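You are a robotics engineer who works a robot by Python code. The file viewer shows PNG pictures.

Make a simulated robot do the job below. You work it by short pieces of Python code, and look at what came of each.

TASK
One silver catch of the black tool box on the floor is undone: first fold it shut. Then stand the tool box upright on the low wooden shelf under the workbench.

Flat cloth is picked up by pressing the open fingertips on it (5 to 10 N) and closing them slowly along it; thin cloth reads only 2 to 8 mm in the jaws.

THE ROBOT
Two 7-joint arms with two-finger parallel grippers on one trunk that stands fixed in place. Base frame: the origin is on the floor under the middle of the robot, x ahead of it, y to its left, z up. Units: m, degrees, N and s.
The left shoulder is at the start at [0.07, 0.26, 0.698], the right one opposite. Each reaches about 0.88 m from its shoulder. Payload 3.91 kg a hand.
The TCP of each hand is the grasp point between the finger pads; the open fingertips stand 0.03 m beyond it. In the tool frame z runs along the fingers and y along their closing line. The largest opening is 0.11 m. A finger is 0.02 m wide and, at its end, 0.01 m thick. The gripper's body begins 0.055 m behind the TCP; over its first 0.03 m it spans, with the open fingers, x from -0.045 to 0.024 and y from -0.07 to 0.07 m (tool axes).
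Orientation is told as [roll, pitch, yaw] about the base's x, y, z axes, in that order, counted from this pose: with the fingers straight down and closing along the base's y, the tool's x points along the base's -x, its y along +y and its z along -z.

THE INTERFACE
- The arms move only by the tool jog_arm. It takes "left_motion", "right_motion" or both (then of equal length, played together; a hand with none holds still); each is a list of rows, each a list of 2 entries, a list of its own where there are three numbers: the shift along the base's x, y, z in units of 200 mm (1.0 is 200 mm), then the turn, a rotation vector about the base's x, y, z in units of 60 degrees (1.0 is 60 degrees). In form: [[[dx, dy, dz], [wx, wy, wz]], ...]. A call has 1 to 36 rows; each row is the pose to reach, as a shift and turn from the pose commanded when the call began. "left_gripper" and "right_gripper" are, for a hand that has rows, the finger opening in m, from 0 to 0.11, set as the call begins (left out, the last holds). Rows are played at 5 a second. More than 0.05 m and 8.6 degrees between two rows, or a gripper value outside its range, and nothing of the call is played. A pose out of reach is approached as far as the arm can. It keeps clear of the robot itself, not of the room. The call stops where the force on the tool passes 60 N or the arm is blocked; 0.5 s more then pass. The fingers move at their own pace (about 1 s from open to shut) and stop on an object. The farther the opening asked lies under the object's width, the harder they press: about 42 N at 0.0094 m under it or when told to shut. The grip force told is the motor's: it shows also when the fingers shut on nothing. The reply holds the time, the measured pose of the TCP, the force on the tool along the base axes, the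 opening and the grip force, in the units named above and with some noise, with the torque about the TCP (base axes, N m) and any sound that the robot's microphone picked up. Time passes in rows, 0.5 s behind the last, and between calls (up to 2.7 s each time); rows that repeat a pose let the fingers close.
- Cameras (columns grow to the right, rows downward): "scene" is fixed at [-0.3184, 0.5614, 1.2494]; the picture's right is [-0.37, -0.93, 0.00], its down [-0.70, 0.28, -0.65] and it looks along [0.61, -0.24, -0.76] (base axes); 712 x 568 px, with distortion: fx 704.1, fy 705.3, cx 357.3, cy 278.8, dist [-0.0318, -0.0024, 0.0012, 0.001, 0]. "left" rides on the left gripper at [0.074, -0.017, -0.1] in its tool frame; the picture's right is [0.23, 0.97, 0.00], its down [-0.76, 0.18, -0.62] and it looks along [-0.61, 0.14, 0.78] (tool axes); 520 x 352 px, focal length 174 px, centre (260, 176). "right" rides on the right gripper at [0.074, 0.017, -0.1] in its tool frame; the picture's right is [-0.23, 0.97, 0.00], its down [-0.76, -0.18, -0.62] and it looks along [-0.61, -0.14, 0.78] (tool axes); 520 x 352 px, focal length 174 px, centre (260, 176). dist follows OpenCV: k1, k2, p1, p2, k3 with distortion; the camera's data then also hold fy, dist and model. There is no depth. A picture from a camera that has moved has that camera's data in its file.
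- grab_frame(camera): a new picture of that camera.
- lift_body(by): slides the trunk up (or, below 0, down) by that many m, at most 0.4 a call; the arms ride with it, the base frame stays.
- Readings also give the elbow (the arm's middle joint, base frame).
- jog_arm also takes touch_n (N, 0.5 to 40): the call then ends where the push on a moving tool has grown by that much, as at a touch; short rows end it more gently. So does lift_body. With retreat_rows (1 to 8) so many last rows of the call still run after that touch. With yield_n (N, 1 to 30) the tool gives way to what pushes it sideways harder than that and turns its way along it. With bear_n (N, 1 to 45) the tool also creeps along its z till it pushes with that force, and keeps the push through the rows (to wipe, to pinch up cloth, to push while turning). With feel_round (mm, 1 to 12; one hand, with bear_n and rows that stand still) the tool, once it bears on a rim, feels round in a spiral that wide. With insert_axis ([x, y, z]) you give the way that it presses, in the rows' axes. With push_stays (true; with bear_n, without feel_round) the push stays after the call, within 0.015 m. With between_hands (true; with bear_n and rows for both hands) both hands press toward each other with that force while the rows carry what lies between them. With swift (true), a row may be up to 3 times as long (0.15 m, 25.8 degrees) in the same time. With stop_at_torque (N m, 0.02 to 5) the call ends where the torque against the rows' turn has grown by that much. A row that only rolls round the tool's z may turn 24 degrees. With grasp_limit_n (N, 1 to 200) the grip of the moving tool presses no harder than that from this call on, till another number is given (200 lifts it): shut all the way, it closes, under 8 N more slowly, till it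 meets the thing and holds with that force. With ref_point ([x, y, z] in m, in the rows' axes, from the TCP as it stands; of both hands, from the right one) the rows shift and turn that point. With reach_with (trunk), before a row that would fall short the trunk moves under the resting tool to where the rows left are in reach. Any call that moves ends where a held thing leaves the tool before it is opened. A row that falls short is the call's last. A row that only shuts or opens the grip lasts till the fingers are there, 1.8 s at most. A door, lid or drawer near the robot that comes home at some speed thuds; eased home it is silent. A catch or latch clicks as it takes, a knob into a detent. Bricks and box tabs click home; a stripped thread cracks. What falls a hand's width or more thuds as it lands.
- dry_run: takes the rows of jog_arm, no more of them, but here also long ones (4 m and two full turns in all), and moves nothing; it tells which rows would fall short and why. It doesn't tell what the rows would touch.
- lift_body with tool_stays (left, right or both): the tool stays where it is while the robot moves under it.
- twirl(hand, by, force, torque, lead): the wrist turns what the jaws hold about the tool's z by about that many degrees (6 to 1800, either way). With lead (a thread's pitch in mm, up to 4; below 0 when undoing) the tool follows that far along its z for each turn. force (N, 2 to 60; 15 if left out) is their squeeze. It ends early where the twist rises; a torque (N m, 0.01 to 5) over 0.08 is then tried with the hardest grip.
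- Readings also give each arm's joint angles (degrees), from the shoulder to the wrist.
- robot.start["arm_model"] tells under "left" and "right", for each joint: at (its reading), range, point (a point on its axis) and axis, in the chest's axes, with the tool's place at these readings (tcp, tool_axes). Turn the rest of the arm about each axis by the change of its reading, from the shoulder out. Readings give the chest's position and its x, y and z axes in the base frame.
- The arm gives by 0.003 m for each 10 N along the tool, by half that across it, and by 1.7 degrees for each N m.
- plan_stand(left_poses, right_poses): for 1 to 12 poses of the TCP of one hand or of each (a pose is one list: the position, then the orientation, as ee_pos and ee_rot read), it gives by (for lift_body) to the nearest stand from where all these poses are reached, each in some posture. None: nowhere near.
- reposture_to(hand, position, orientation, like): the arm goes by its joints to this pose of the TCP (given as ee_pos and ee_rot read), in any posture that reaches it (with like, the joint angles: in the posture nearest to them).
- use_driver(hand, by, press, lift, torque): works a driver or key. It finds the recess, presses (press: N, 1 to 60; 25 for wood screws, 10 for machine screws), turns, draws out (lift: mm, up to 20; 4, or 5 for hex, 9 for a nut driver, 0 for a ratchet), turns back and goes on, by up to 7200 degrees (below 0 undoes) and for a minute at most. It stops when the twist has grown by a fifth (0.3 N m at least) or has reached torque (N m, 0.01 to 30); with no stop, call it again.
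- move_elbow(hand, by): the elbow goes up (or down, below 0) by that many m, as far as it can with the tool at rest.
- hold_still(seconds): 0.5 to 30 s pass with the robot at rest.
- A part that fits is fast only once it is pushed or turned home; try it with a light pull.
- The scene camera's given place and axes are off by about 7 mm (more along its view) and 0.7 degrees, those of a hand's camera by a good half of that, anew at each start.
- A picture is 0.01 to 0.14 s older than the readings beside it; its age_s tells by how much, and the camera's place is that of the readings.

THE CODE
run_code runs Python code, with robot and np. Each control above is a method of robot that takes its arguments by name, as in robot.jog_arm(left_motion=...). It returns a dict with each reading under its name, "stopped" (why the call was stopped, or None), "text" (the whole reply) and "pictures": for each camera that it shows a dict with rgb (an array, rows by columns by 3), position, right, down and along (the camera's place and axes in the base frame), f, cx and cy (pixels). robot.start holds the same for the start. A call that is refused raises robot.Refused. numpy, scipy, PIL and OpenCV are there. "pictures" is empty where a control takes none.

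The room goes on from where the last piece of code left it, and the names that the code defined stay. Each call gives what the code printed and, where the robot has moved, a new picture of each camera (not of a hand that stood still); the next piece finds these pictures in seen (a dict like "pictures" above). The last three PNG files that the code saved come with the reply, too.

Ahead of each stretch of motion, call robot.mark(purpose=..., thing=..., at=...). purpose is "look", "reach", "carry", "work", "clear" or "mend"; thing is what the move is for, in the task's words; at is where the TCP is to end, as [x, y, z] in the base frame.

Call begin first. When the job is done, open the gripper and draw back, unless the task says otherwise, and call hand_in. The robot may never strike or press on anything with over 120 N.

Request:
begin()

```text
The code runs in /workdir/runs/start0.
clock: 0.0
left_ee_pos: [0.4127, 0.4669, 0.5749]
left_ee_rot: [0.0, 0.0, 0.0]
left_wrist_force: [-1.0, 1.1, 0.2]
left_moment: [0.0, 0.01, 0.01]
left_finger_gap: 0.1099
left_finger_force: 0.0
left_joint angles: [-25.1, 126.0, 23.8, 116.8, -69.0, 25.7, 136.9]
left_elbow: [0.1919, 0.5591, 0.8973]
right_ee_pos: [0.4568, 0.0192, 0.5165]
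right_ee_rot: [-0.1, 0.0, 0.0]
right_wrist_force: [0.1, 0.7, 0.4]
right_moment: [-0.01, 0.03, -0.03]
right_finger_gap: 0.1101
right_finger_force: 0.0
right_joint angles: [123.5, -6.2, -119.5, 101.0, -51.3, 26.8, -162.3]
right_elbow: [0.3889, -0.1927, 0.8923]
trunk travel left (down, up): [-0.208, 0.732]
chest position: [-0.0, 0.0002, 0.6979]
chest axes: [[1.0, -0.0002, -0.0002], [0.0002, 1.0, -0.0002], [0.0002, 0.0002, 1.0]]
at 0 s; pictures: scene, right, left
```

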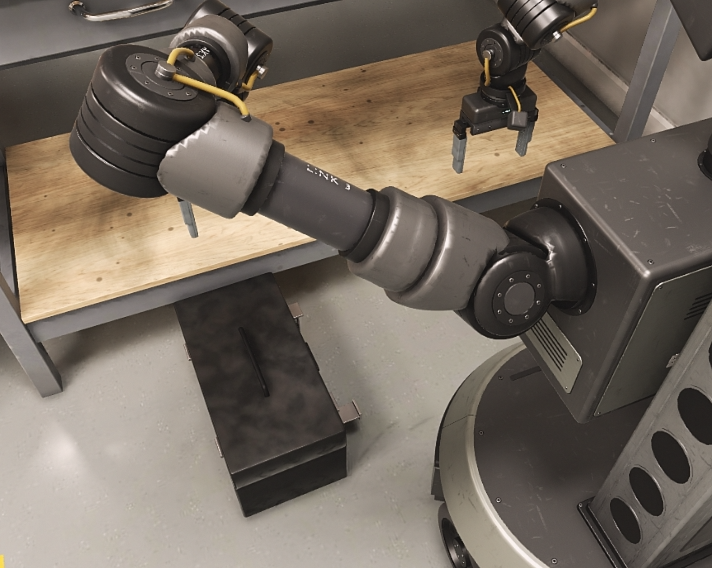

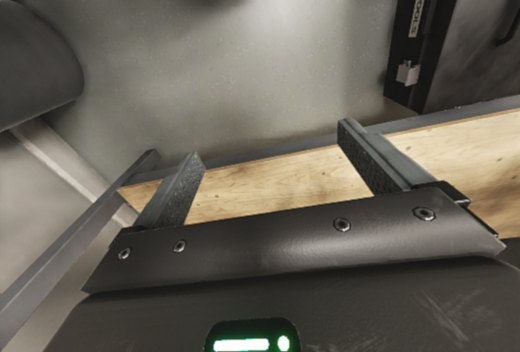

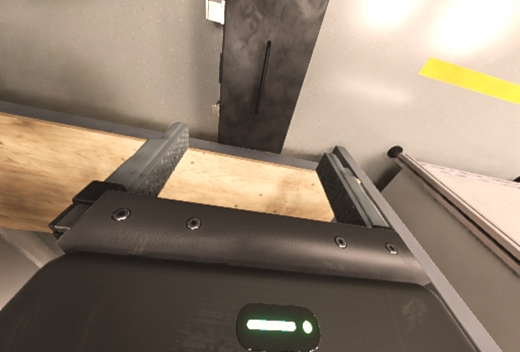

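```python
import numpy as np, cv2
from PIL import Image
print(robot.start.keys())
P=robot.start['pictures']
for k,v in P.items():
    print(k,{a:b for a,b in v.items() if a!='rgb'})
print(robot.start['arm_model'])
def crop(p,box,s,name):
    im=Image.fromarray(p['rgb']).crop(box)
    im=im.resize((im.width*s,im.height*s),Image.LANCZOS)
    im.save(name)
crop(P['scene'],(150,250,400,530),4,'a.png')
crop(P['left'],(180,0,350,170),5,'b.png')
crop(P['right'],(360,0,520,140),6,'c.png')
```

```text
dict_keys(['stopped', 'text', 'clock', 'left_ee_pos', 'left_ee_rot', 'left_wrist_force', 'left_moment', 'left_finger_gap', 'left_finger_force', 'left_joint angles', 'left_elbow', 'right_ee_pos', 'right_ee_rot', 'right_wrist_force', 'right_moment', 'right_finger_gap', 'right_finger_force', 'right_joint angles', 'right_elbow', 'trunk travel left (down, up)', 'chest position', 'chest axes', 'pictures', 'arm_model'])
scene {'position': array([-0.3184,  0.5614,  1.2494]), 'right': array([-0.3687, -0.9295,  0.    ]), 'down': array([-0.7027,  0.2787, -0.6546]), 'along': array([ 0.6085, -0.2414, -0.7559]), 'f': 704.1, 'cx': 357.3, 'cy': 278.8, 'fy': 705.3, 'dist': array([-0.0318, -0.0024,  0.0012,  0.001 ,  0.    ]), 'model': 'radial', 'age_s': 0.08}
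right {'position': array([0.384 , 0.0371, 0.6167]), 'right': array([2.268e-01, 9.740e-01, 2.000e-04]), 'down': array([ 0.762 , -0.1776,  0.6227]), 'along': array([ 0.6065, -0.141 , -0.7825]), 'f': 174.2, 'cx': 260.0, 'cy': 176.0, 'age_s': 0.03}
left {'position': array([0.3389, 0.449 , 0.675 ]), 'right': array([-2.268e-01,  9.739e-01, -8.000e-04]), 'down': array([0.7615, 0.1778, 0.6234]), 'along': array([ 0.6073,  0.1407, -0.7819]), 'f': 174.2, 'cx': 260.0, 'cy': 176.0, 'age_s': 0.041}
{'left': {'at': [-25.06, 126.03, 23.79, 116.77, -69.03, 25.73, 136.93], 'range': [[-66.0, 170.0], [-23.0, 147.0], [-147.0, 147.0], [2.0, 144.0], [-84.0, 84.0], [-115.0, 115.0], [-172.0, 172.0]], 'point': [[0.0699, 0.1876, 0.0001], [0.0699, 0.26, 0.0001], [0.0982, 0.3518, 0.0607], [0.1941, 0.5586, 0.199], [0.3889, 0.444, 0.1377], [0.4135, 0.467, 0.0678], [0.4135, 0.467, 0.0128]], 'axis': [[0.0, -1.0, -0.0002], [0.9059, 0.0001, -0.4235], [-0.2491, -0.8086, -0.533], [0.052, 0.5384, -0.8411], [-0.658, -0.6151, -0.4344], [-0.6828, 0.7306, -0.0001], [-0.0003, -0.0001, 1.0]], 'slides': [False, False, False, False, False, False, False], 'tcp': [0.4136, 0.467, -0.1222], 'tool_axes': [[-1.0, 0.0002, -0.0003], [0.0002, 1.0, 0.0001], [0.0003, 0.0001, -1.0]]}, 'right': {'at': [123.55, -6.22, -119.49, 101.01, -51.28, 26.81, -162.3], 'range': [[-66.0, 170.0], [-23.0, 147.0], [-147.0, 147.0], [2.0, 144.0], [-84.0, 84.0], [-115.0, 115.0], [-172.0, 172.0]], 'point': [[0.0699, -0.188, 0.0], [0.0699, -0.2603, 0.0], [0.1639, -0.248, 0.0624], [0.3894, -0.1925, 0.1936], [0.4231, 0.0082, 0.078], [0.4564, 0.0188, 0.0088], [0.4565, 0.0188, -0.0462]], 'axis': [[0.0, -1.0, -0.0002], [0.5528, 0.0002, -0.8333], [0.8284, 0.1082, 0.5496], [-0.5256, 0.4893, 0.696], [0.8501, 0.2715, 0.4512], [-0.304, 0.9527, -0.0006], [0.0002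, -0.0005, -1.0]], 'slides': [False, False, False, False, False, False, False], 'tcp': [0.4565, 0.0187, -0.1812], 'tool_axes': [[-1.0, 0.0001, -0.0002], [0.0001, 1.0, -0.0005], [0.0002, -0.0005, -1.0]]}}
at 0 s; pictures: a.png, b.png, c.png
```

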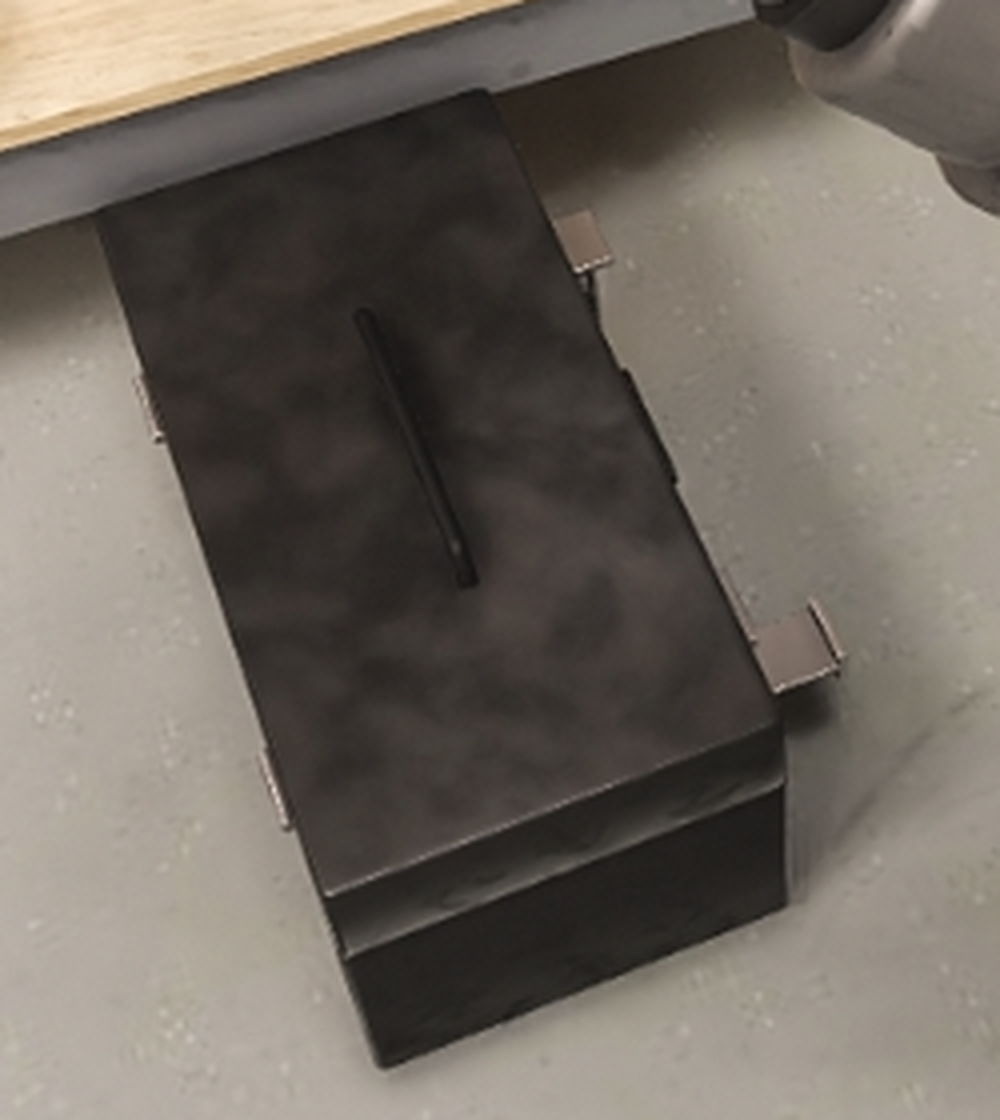

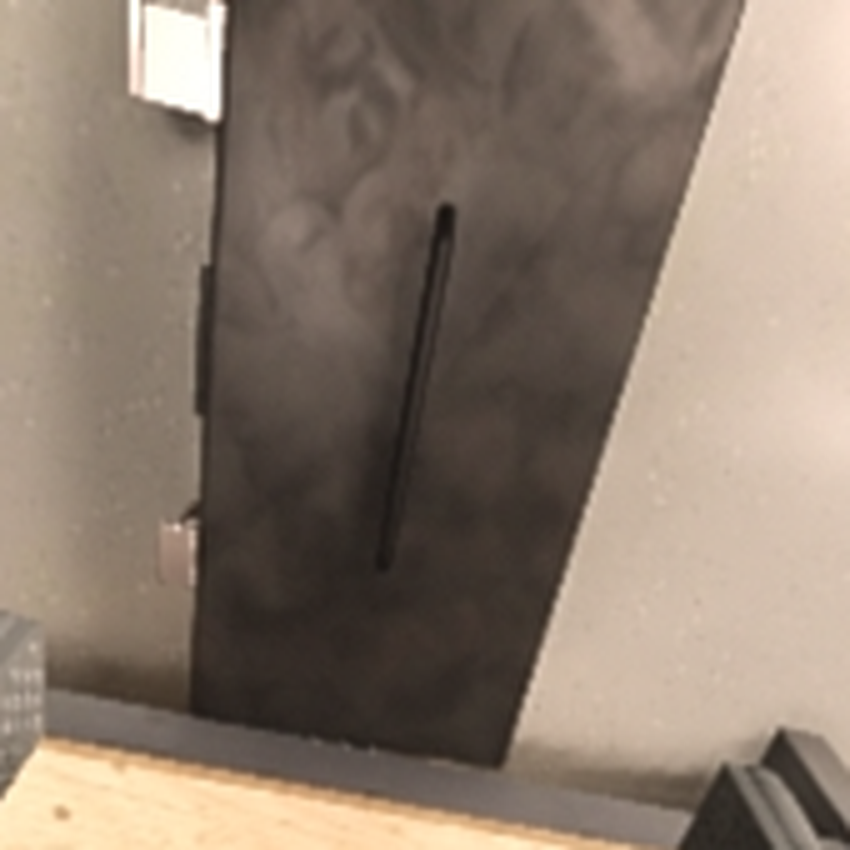

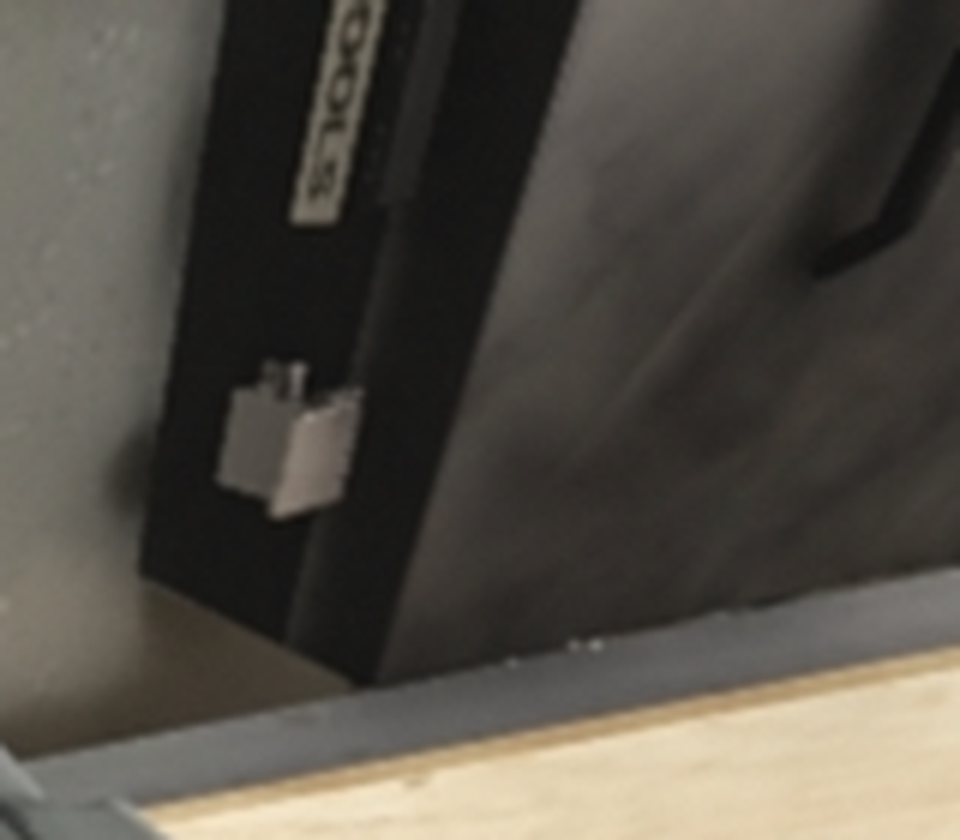

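```python
np.set_printoptions(precision=4,suppress=True)
def ray(p,uv):
    if 'dist' in p:
        K=np.array([[p['f'],0,p['cx']],[0,p.get('fy',p['f']),p['cy']],[0,0,1]])
        x,y=cv2.undistortPoints(np.array([[uv]],float),K,np.array(p['dist'],float))[0,0]
    else:
        x,y=(uv[0]-p['cx'])/p['f'],(uv[1]-p['cy'])/p['f']
    d=x*np.array(p['right'])+y*np.array(p['down'])+np.array(p['along'])
    return np.array(p['position']),d/np.linalg.norm(d)
def onplane(p,uv,z,ax=2):
    o,d=ray(p,uv); return o+d*(z-o[ax])/d[ax]
def tri(*obs):
    A=np.zeros((3,3));b=np.zeros(3);R=[]
    for p,uv in obs:
        o,d=ray(p,uv);M=np.eye(3)-np.outer(d,d);A+=M;b+=M@o;R.append((o,M))
    X=np.linalg.solve(A,b)
    return X,[round(float(np.linalg.norm(M@(X-o))),4) for o,M in R]
def proj(p,X):
    v=np.array(X,float)-p['position']
    x,y,z=v@p['right'],v@p['down'],v@p['along']
    x/=z;y/=z
    if 'dist' in p:
        k1,k2,p1,p2,k3=p['dist'];r2=x*x+y*y;c=1+k1*r2+k2*r2*r2+k3*r2**3
        x,y=x*c+2*p1*x*y+p2*(r2+2*x*x),y*c+p1*(r2+2*y*y)+2*p2*x*y
    return np.array([p['cx']+p['f']*x,p['cy']+p.get('fy',p['f'])*y])
S,L,Rr=P['scene'],P['left'],P['right']
a=lambda u,v:(150+u/4-.5,250+v/4-.5)
b=lambda u,v:(180+u/5-.5,v/5-.5)
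c=lambda u,v:(360+u/6-.5,v/6-.5)
print('bottom',onplane(S,a(383,1068),0),onplane(S,a(787,905),0), onplane(Rr,c(140,572),0))
for z in (0.12,0.14,0.15,0.16,0.18):
    print(z,[onplane(S,a(*q),z) for q in ((330,897),(778,722),(97,212),(490,88))])
print('handle far top',tri((S,a(364,315)),(L,b(384,565)),(Rr,c(890,232))))
print('handle far foot',tri((L,b(384,560)),(Rr,c(818,270))))
print('handle near top',tri((S,a(455,545)),(L,b(447,210))))
print('closed catch outer near',tri((S,a(612,260)),(L,b(160,522)),(Rr,c(300,415))))
print('closed catch outer far',tri((S,a(590,208)),(L,b(160,583)),(Rr,c(270,518))))
print('open catch far tip',tri((S,a(812,600)),(L,b(130,95))))
crop(S,(0,0,356,284),3,'a.png');crop(S,(356,0,712,284),3,'b.png');crop(S,(0,200,300,450),4,'c.png')
```

```text
bottom [0.2311 0.5633 0.    ] [0.2375 0.3634 0.    ] [0.6205 0.3985 0.    ]
0.12 [array([0.2595, 0.5637, 0.12  ]), array([0.2672, 0.3548, 0.12  ]), array([0.6707, 0.5774, 0.12  ]), array([0.6774, 0.363 , 0.12  ])]
0.14 [array([0.2492, 0.5636, 0.14  ]), array([0.2568, 0.3584, 0.14  ]), array([0.6532, 0.5771, 0.14  ]), array([0.6598, 0.3665, 0.14  ])]
0.15 [array([0.2441, 0.5636, 0.15  ]), array([0.2516, 0.3603, 0.15  ]), array([0.6444, 0.5769, 0.15  ]), array([0.651 , 0.3683, 0.15  ])]
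0.16 [array([0.239 , 0.5636, 0.16  ]), array([0.2464, 0.3621, 0.16  ]), array([0.6357, 0.5768, 0.16  ]), array([0.6421, 0.37  , 0.16  ])]
0.18 [array([0.2288, 0.5635, 0.18  ]), array([0.2361, 0.3657, 0.18  ]), array([0.6182, 0.5765, 0.18  ]), array([0.6245, 0.3735, 0.18  ])]
handle far top (array([0.4883, 0.4746, 0.2123]), [0.0034, 0.0038, 0.0016])
handle far foot (array([0.4956, 0.4746, 0.1985]), [0.0013, 0.0013])
handle near top (array([0.3421, 0.4699, 0.2239]), [0.0019, 0.0019])
closed catch outer near (array([0.5124, 0.3487, 0.1631]), [0.0022, 0.0013, 0.0011])
closed catch outer far (array([0.5485, 0.349 , 0.1611]), [0.0024, 0.0016, 0.0009])
open catch far tip (array([0.3344, 0.3107, 0.0952]), [0.0016, 0.0016])
at 0 s; pictures: a.png, b.png, c.png
```

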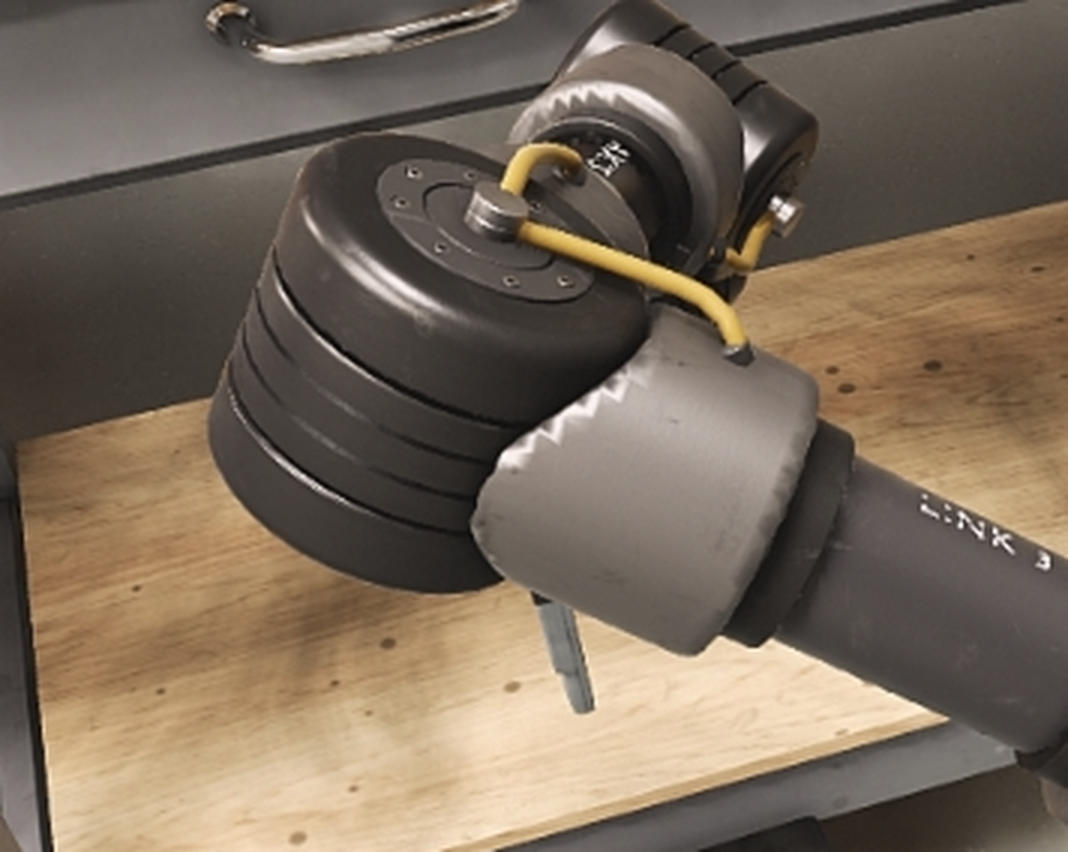

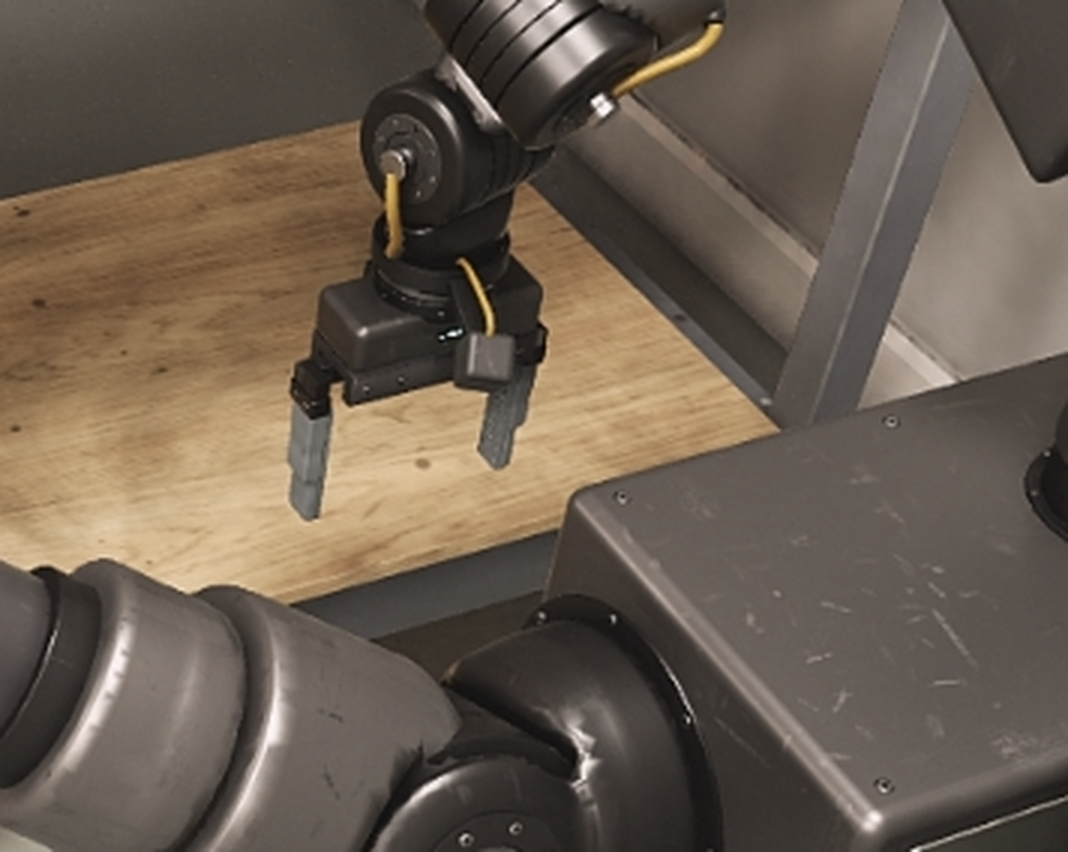

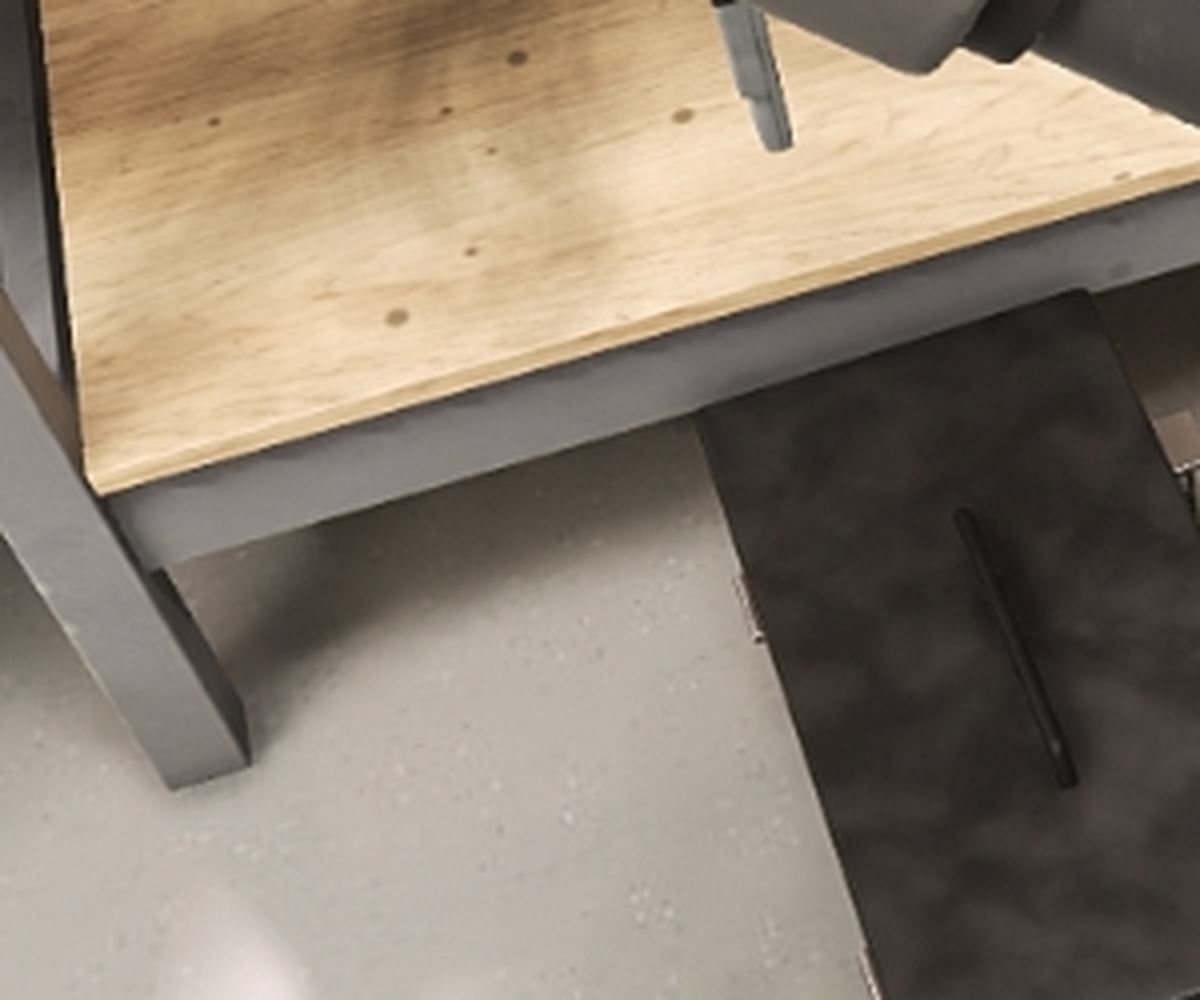

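```python
d=lambda u,v:(u/4-.5,200+v/4-.5)
print('leg',onplane(S,d(173,790),0),onplane(S,d(250,765),0),onplane(S,d(243,700),0))
for x in (0.62,0.63,0.64,0.65,0.66,0.67):
    print(x,'rail bottom',onplane(S,d(160,570),x,0),onplane(S,d(1199,265),x,0),'wood bottom',onplane(S,d(103,495),x,0),onplane(S,d(1199,183),x,0),'wood top',onplane(S,d(92,478),x,0),onplane(S,d(1199,165),x,0))
crop(L,(0,80,260,260),4,'a.png');crop(L,(260,80,520,352),4,'b.png');crop(Rr,(0,80,260,352),4,'c.png')
```

```text
leg [0.6279 0.885  0.    ] [0.6286 0.8458 0.    ] [0.6711 0.8448 0.    ]
0.62 rail bottom [0.62   0.8334 0.177 ] [0.62   0.3169 0.1788] wood bottom [0.62   0.8386 0.2376] [0.62   0.313  0.2379] wood top [0.62   0.839  0.2504] [0.62   0.3122 0.2504]
0.63 rail bottom [0.63   0.8363 0.1656] [0.63   0.3143 0.1674] wood bottom [0.63   0.8416 0.2268] [0.63   0.3104 0.2271] wood top [0.63   0.842  0.2397] [0.63   0.3095 0.2398]
0.64 rail bottom [0.64   0.8392 0.1541] [0.64   0.3116 0.156 ] wood bottom [0.64   0.8445 0.216 ] [0.64   0.3077 0.2164] wood top [0.64   0.8449 0.2291] [0.64   0.3069 0.2291]
0.65 rail bottom [0.65   0.8421 0.1427] [0.65   0.309  0.1446] wood bottom [0.65   0.8475 0.2052] [0.65   0.3051 0.2056] wood top [0.65   0.8479 0.2184] [0.65   0.3042 0.2185]
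0.66 rail bottom [0.66   0.845  0.1313] [0.66   0.3064 0.1332] wood bottom [0.66   0.8504 0.1944] [0.66   0.3024 0.1948] wood top [0.66   0.8509 0.2078] [0.66   0.3016 0.2078]
0.67 rail bottom [0.67   0.8479 0.1198] [0.67   0.3038 0.1217] wood bottom [0.67   0.8534 0.1837] [0.67   0.2998 0.184 ] wood top [0.67   0.8538 0.1971] [0.67   0.2989 0.1972]
at 0 s; pictures: a.png, b.png, c.png
```

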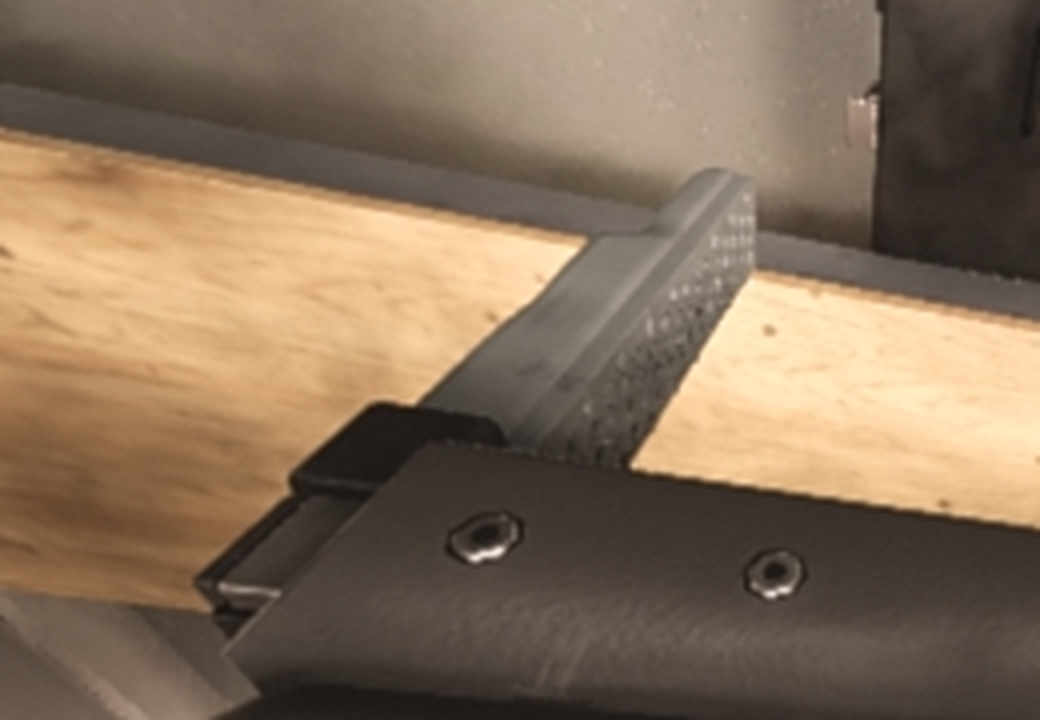

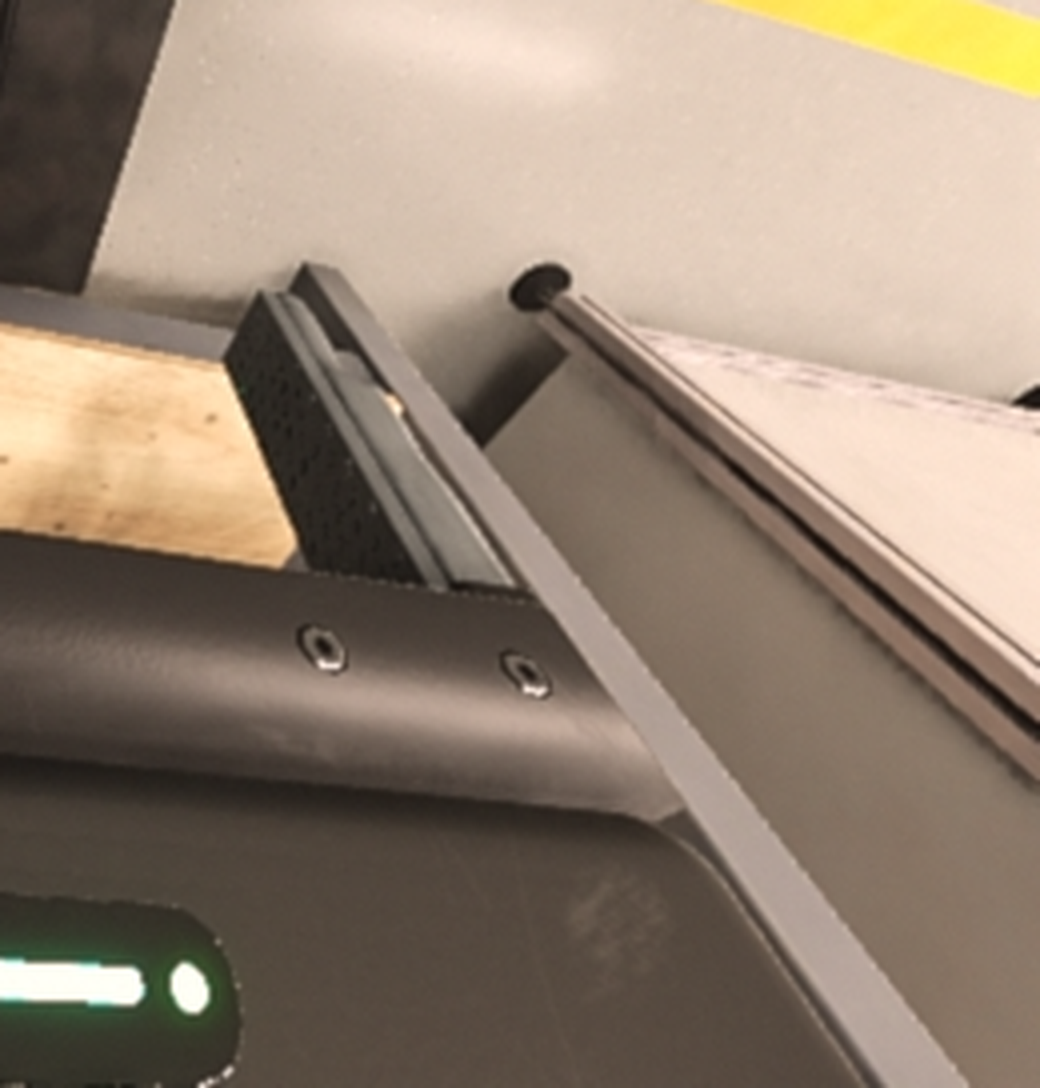

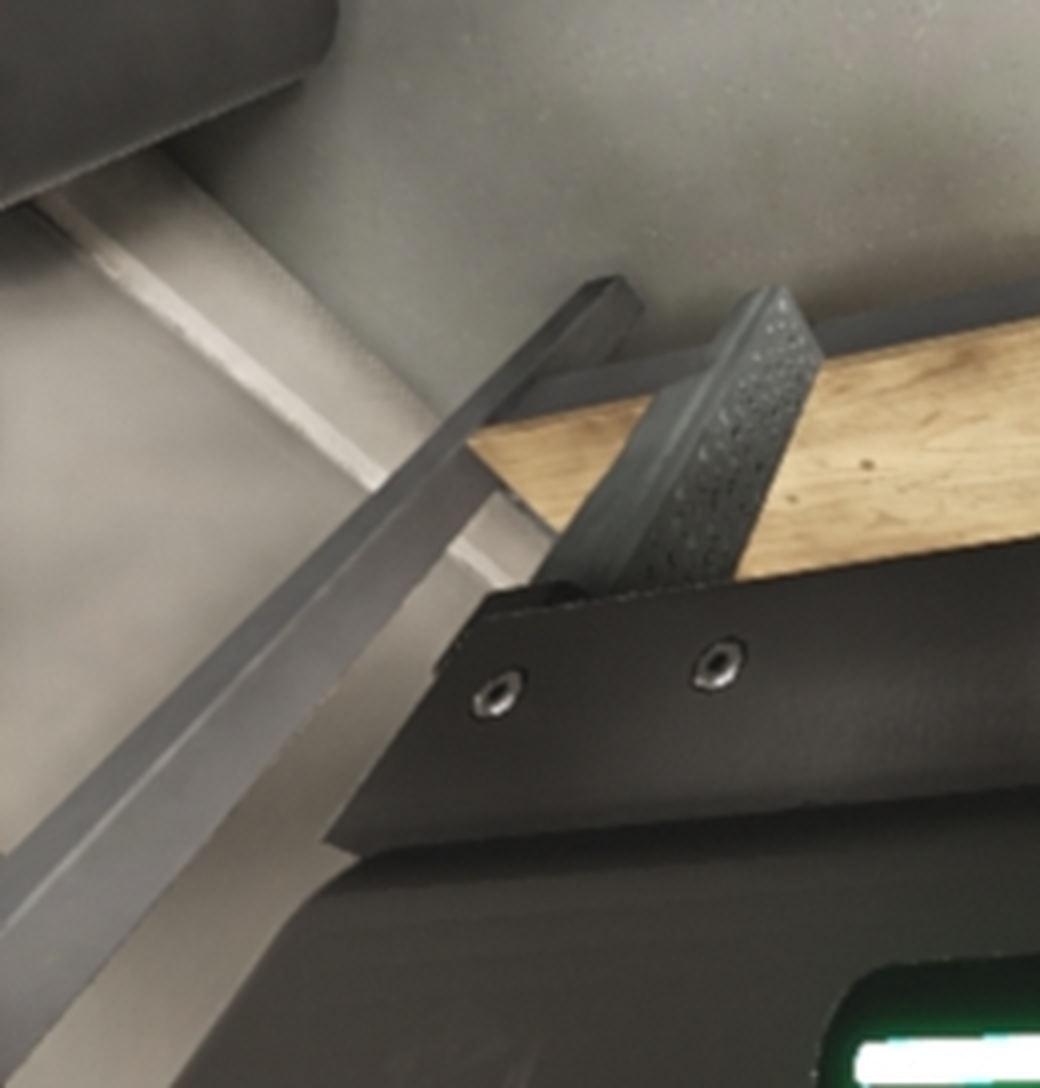

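```python
e=lambda u,v:(u/4-.5,80+v/4-.5)
f=lambda u,v:(260+u/4-.5,80+v/4-.5)
for z in (0.2,0.21,0.22,0.23,0.24):
    print(z,'L wood top',onplane(L,e(0,135),z),onplane(L,e(900,301),z),'R',onplane(Rr,e(1030,325),z),'S',onplane(S,d(1199,165),z), 'S back',onplane(S,(6,147),z),onplane(S,(355,67),z),onplane(S,(475,40),z))
print('knot',tri((S,d(397,317)),(L,f(212,417))),tri((S,d(471,251)),(L,f(151,436))))
print('R leg',onplane(Rr,e(620,277),0),onplane(Rr,e(588,283),0),'L leg',onplane(L,f(305,262),0),onplane(L,f(335,268),0))
for x in (0.6,0.63,0.66,0.7):
    print(x,'drawer bottom',onplane(S,(0,69),x,0),onplane(S,(340,0),x,0),onplane(S,(0,65),x,0),'handle',onplane(S,(76,7),x,0),onplane(S,(90,17),x-0.03,0),onplane(S,(165,5),x-0.03,0))
crop(S,(290,380,380,450),12,'a.png');crop(S,(260,270,330,350),12,'b.png');crop(L,(195,0,245,40),20,'c.png')
```

```text
0.2 L wood top [ 0.6565 -0.2029  0.2   ] [0.6493 0.405  0.2   ] R [ 0.6508 -0.0337  0.2   ] S [0.6674 0.2996 0.2   ] S back [1.2218 0.852  0.2   ] [ 1.2253 -0.0441  0.2   ] [ 1.2288 -0.4079  0.2   ]
0.21 L wood top [ 0.6498 -0.1892  0.21  ] [0.6428 0.4059 0.21  ] R [ 0.6444 -0.032   0.21  ] S [0.658  0.3021 0.21  ] S back [1.2072 0.8492 0.21  ] [ 1.2106 -0.0384  0.21  ] [ 1.2141 -0.3987  0.21  ]
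0.22 L wood top [ 0.6431 -0.1755  0.22  ] [0.6363 0.4069 0.22  ] R [ 0.638  -0.0303  0.22  ] S [0.6486 0.3046 0.22  ] S back [1.1925 0.8464 0.22  ] [ 1.1959 -0.0326  0.22  ] [ 1.1993 -0.3894  0.22  ]
0.23 L wood top [ 0.6364 -0.1618  0.23  ] [0.6297 0.4078 0.23  ] R [ 0.6316 -0.0286  0.23  ] S [0.6392 0.3071 0.23  ] S back [1.1778 0.8437 0.23  ] [ 1.1811 -0.0268  0.23  ] [ 1.1846 -0.3802  0.23  ]
0.24 L wood top [ 0.6298 -0.148   0.24  ] [0.6232 0.4087 0.24  ] R [ 0.6252 -0.0269  0.24  ] S [0.6298 0.3096 0.24  ] S back [1.1631 0.8409 0.24  ] [ 1.1664 -0.0211  0.24  ] [ 1.1698 -0.371   0.24  ]
knot (array([0.6571, 0.6943, 0.2579]), [0.0013, 0.0013]) (array([0.6895, 0.6556, 0.2551]), [0.001, 0.001])
R leg [ 0.6292 -0.4556  0.    ] [ 0.628  -0.4912  0.    ] L leg [0.6209 0.8515 0.    ] [0.6202 0.8869 0.    ]
0.6 drawer bottom [0.6    0.7003 0.742 ] [0.6    0.2245 0.7423] [0.6    0.6984 0.7475] handle [0.6    0.5845 0.8042] [0.57   0.571  0.8027] [0.57   0.4764 0.7993]
0.63 drawer bottom [0.63   0.7049 0.7254] [0.63   0.2135 0.7258] [0.63   0.7029 0.7311] handle [0.63   0.5853 0.7897] [0.6    0.5713 0.7876] [0.6    0.4735 0.7841]
0.66 drawer bottom [0.66   0.7094 0.7088] [0.66   0.2025 0.7092] [0.66   0.7073 0.7147] handle [0.66   0.586  0.7751] [0.63   0.5717 0.7725] [0.63   0.4707 0.7689]
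0.7 drawer bottom [0.7    0.7155 0.6867] [0.7    0.1878 0.6871] [0.7    0.7133 0.6928] handle [0.7    0.587  0.7557] [0.67   0.5721 0.7524] [0.67   0.4669 0.7487]
at 0 s; pictures: a.png, b.png, c.png
```

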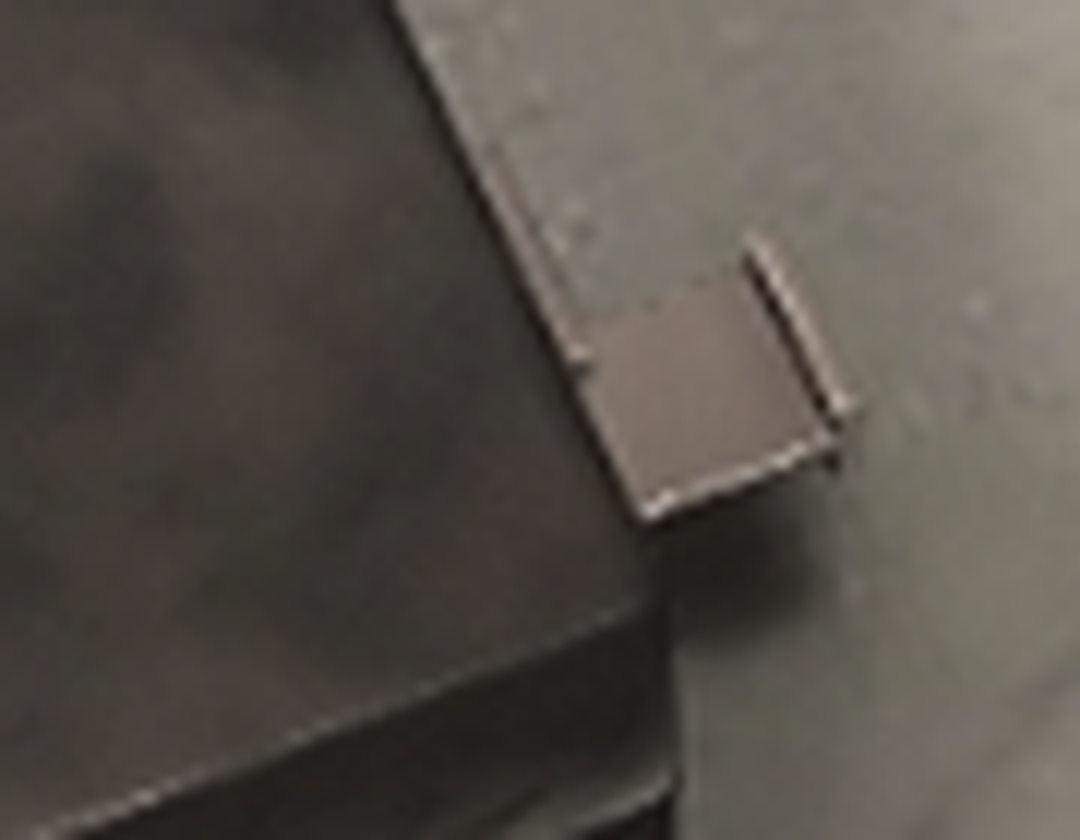

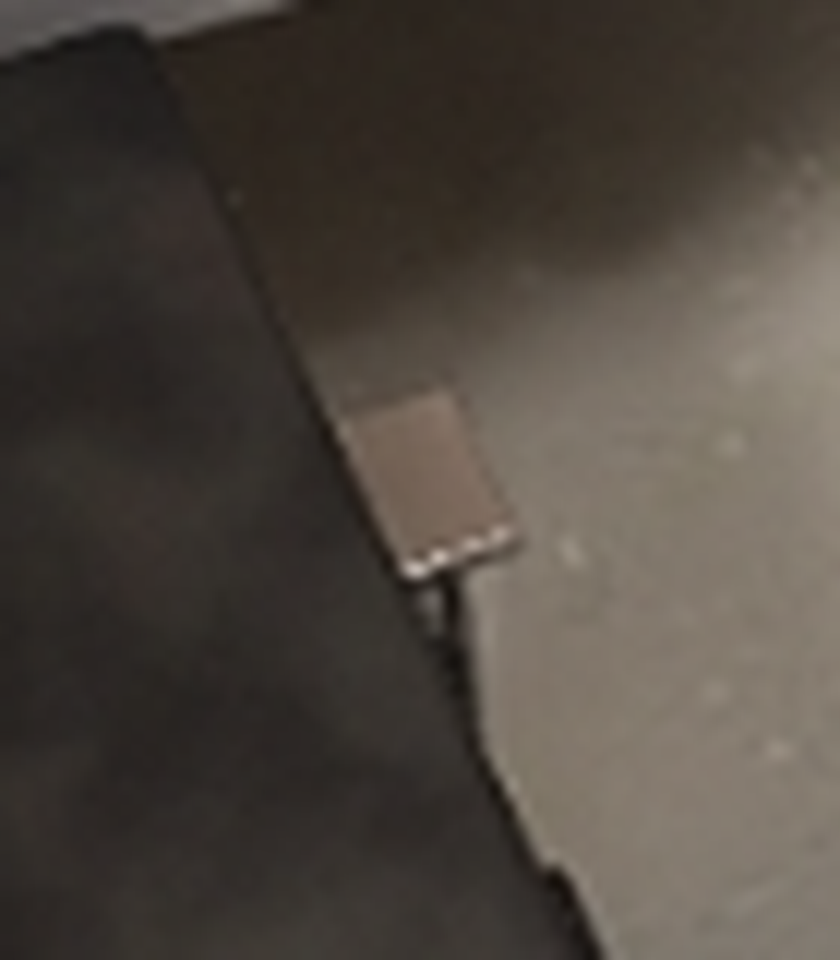

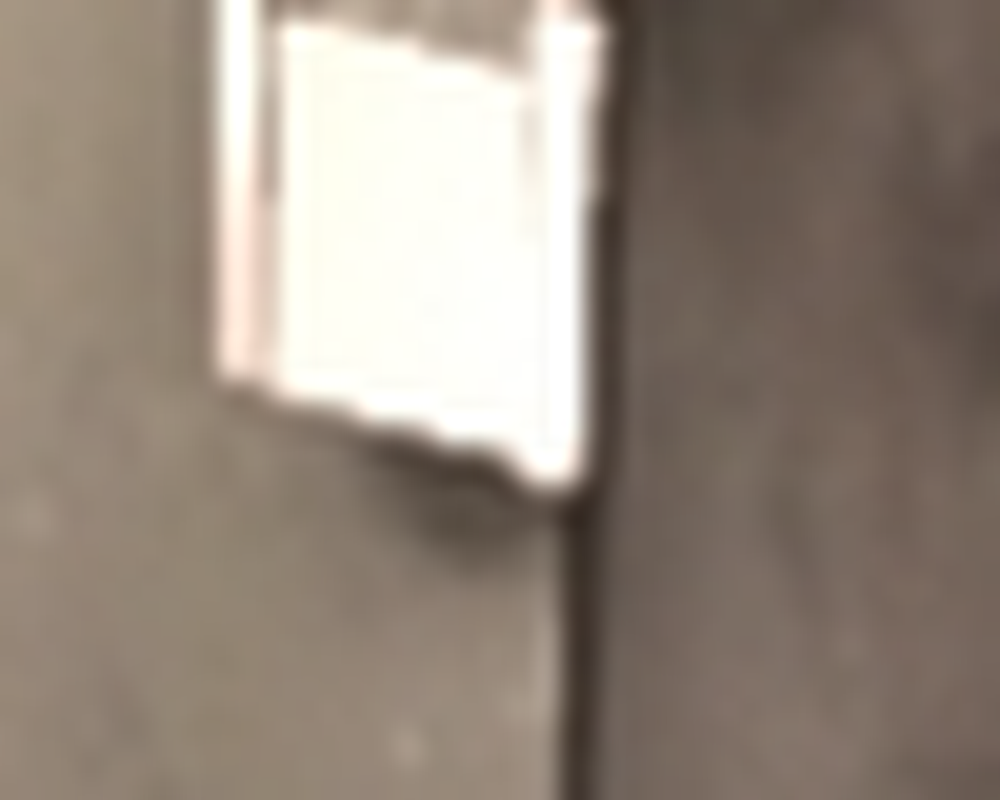

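```python
crop(S,(400,320,712,568),4,'a.png')
for h in (0.1,0.15,0.2,0.25,0.3,0.35):
    q=[onplane(S,uv,h) for uv in ((441,500),(438,470),(443,425),(465,382),(500,353),(520,343))]
    print(h,[np.round(x[:2],3).tolist() for x in q],[round(float(np.hypot(*x[:2])),3) for x in q])
from scipy.spatial.transform import Rotation as Rot
AM=robot.start['arm_model']
def fk(hand,q,chest=np.array([0,0,0.698])):
    m=AM[hand];Rm=np.eye(3);t=np.zeros(3);pts=[]
    for i in range(7):
        p=np.array(m['point'][i]);ax=np.array(m['axis'][i]);ax=ax/np.linalg.norm(ax)
        pts.append(Rm@p+t+chest)
        r=Rot.from_rotvec(ax*np.radians(q[i]-m['at'][i])).as_matrix()
        t=t+Rm@(p-r@p);Rm=Rm@r
    return Rm@np.array(m['tcp'])+t+chest,Rm@np.array(m['tool_axes']).T,np.array(pts)
R0=np.diag([-1.,1,-1])
def Rtool(rpy): return Rot.from_euler('xyz',rpy,degrees=True).as_matrix()@R0
for hand in ('left','right'):
    p=np.array(robot.start[hand+'_ee_pos'])
    print(hand,[proj(S,p+[0,s*0.06,-0.03]) for s in (-1,1)])
print('obs',(583/3-.5,710/3-.5),(356+495/3-.5,463/3-.5),(356+305/3-.5,514/3-.5))
print(robot.plan_stand(left_poses=[[0.32,0.29,0.11,40,0,0],[0.32,0.33,0.16,40,0,0],[0.425,0.47,0.215,0,-45,0],[0.40,0.47,0.48,0,-45,0],[0.86,0.35,0.48,0,-45,0],[0.86,0.35,0.45,0,-45,0]]))
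print(Rtool([40,0,0])[:,2],Rtool([0,-45,0])[:,2])
for x in (0.86,0.88,0.9):
  for y in (0.3,0.4,0.47):
    print(x,y,robot.plan_stand(left_poses=[[x,y,0.47,0,-45,0]])['text'])
```

```text
0.1 [[0.092, 0.245], [0.144, 0.226], [0.22, 0.179], [0.288, 0.099], [0.322, 0.003], [0.329, -0.046]] [0.262, 0.268, 0.284, 0.304, 0.322, 0.332]
0.15 [[0.075, 0.259], [0.124, 0.241], [0.197, 0.195], [0.261, 0.119], [0.294, 0.027], [0.301, -0.02]] [0.27, 0.271, 0.277, 0.287, 0.296, 0.301]
0.2 [[0.057, 0.273], [0.104, 0.255], [0.173, 0.212], [0.235, 0.139], [0.267, 0.052], [0.273, 0.007]] [0.279, 0.275, 0.274, 0.273, 0.272, 0.273]
0.25 [[0.039, 0.287], [0.083, 0.27], [0.15, 0.229], [0.209, 0.159], [0.239, 0.076], [0.244, 0.033]] [0.289, 0.282, 0.273, 0.262, 0.251, 0.247]
0.3 [[0.021, 0.3], [0.063, 0.284], [0.126, 0.245], [0.182, 0.179], [0.211, 0.1], [0.216, 0.06]] [0.301, 0.291, 0.276, 0.256, 0.233, 0.224]
0.35 [[0.003, 0.314], [0.043, 0.299], [0.103, 0.262], [0.156, 0.199], [0.183, 0.125], [0.188, 0.086]] [0.314, 0.302, 0.282, 0.253, 0.221, 0.207]
left [array([270.0305, 212.4278]), array([188.1514, 234.469 ])]
right [array([518.4956, 153.2614]), array([455.3479, 170.1683])]
obs (193.83333333333334, 236.16666666666666) (520.5, 153.83333333333334) (457.1666666666667, 170.83333333333334)
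{'stopped': None, 'text': 'by: None', 'by': None, 'pictures': {}}
[ 0.      0.6428 -0.766 ] [ 0.7071  0.     -0.7071]
0.86 0.3 by: None
0.86 0.4 by: None
0.86 0.47 by: None
0.88 0.3 by: None
0.88 0.4 by: None
0.88 0.47 by: None
0.9 0.3 by: None
0.9 0.4 by: None
0.9 0.47 by: None
at 0 s; pictures: scene, a.png
```

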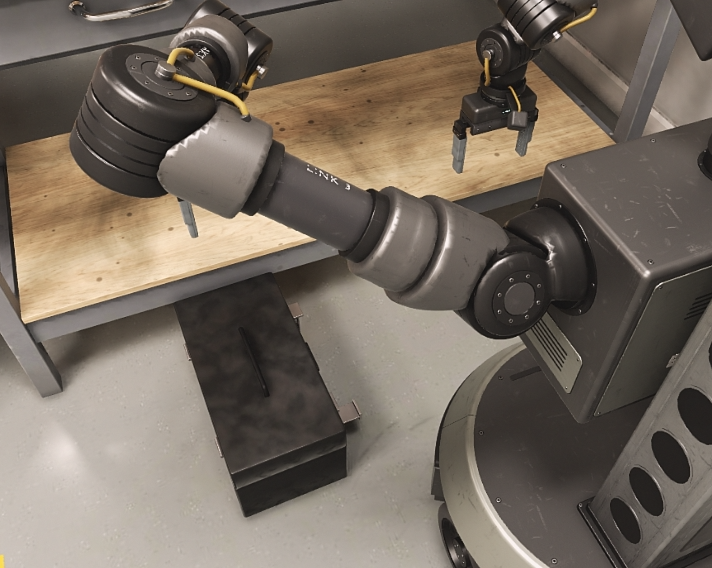

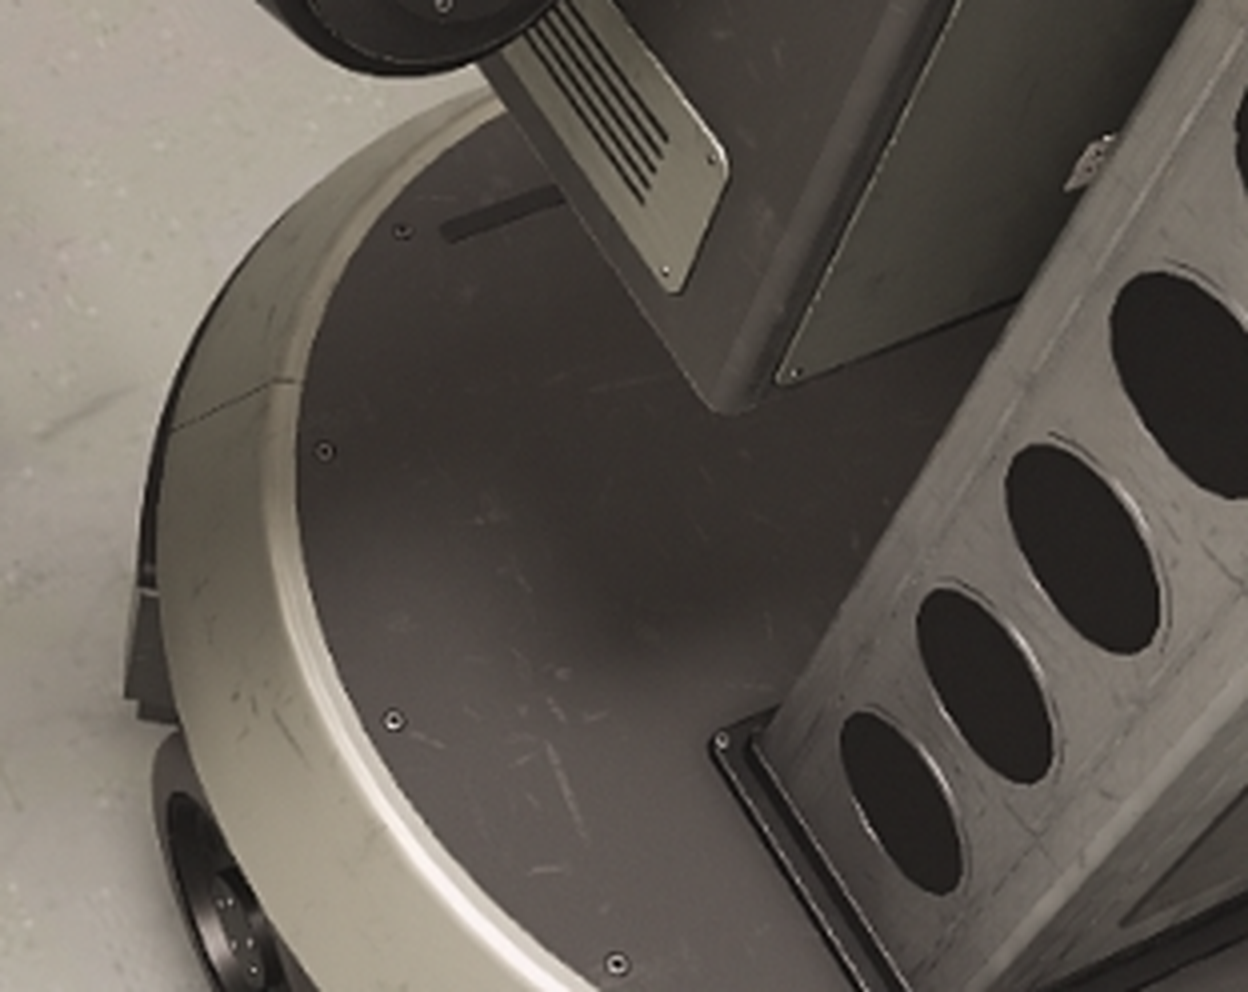

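```python
import time
t0=time.time()
def maxx(rpy,y,z=0.47):
    lo,hi=0.6,1.0;by=None
    if robot.plan_stand(left_poses=[[lo,y,z]+list(rpy)])['by'] is None: return None
    for i in range(6):
        m=(lo+hi)/2
        r=robot.plan_stand(left_poses=[[m,y,z]+list(rpy)])['by']
        if r is None: hi=m
        else: lo=m;by=r
    return round(lo,3),by
for pit in (0,-20,-30,-45,-55,-65,-75):
    print(pit,[maxx((0,pit,0),y) for y in (0.26,0.36)],time.time()-t0)
# wrist centre
m=AM['left']
def isect(i,j):
    A=np.zeros((3,3));bb=np.zeros(3)
    for k in (i,j):
        dd=np.array(m['axis'][k]);M=np.eye(3)-np.outer(dd,dd);A+=M;bb+=M@np.array(m['point'][k])
    X=np.linalg.solve(A,bb);dd=np.array(m['axis'][i]);return X,np.linalg.norm(np.cross(dd,X-m['point'][i]))
for i in range(6):print(i,isect(i,i+1))
```

```text
0 [(0.725, 0.0), (0.712, -0.1)] 1.8493916988372803
-20 [(0.788, 0.0), (0.781, 0.0)] 3.651043176651001
-30 [(0.819, -0.1), (0.812, -0.1)] 5.469099044799805
-45 [(0.856, -0.1), (0.85, -0.1)] 7.316842317581177
-55 [(0.881, -0.1), (0.869, -0.1)] 9.156174182891846
-65 [(0.894, -0.1), (0.887, -0.1)] 11.009402990341187
-75 [(0.906, -0.2), (0.9, -0.2)] 12.807701110839844
0 (array([0.0699, 0.26  , 0.0001]), np.float64(6.558692815971029e-06))
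1 (array([0.0699, 0.26  , 0.0001]), np.float64(3.601501285572515e-05))
2 (array([0.1791, 0.5623, 0.2004]), np.float64(0.015474787351132646))
3 (array([0.2813, 0.4917, 0.1616]), np.float64(0.11605464833079218))
4 (array([0.4012, 0.4555, 0.1027]), np.float64(0.038795171763547444))
5 (array([0.4135, 0.467 , 0.0678]), np.float64(7.905151522050786e-06))
at 0 s; pictures: scene
```

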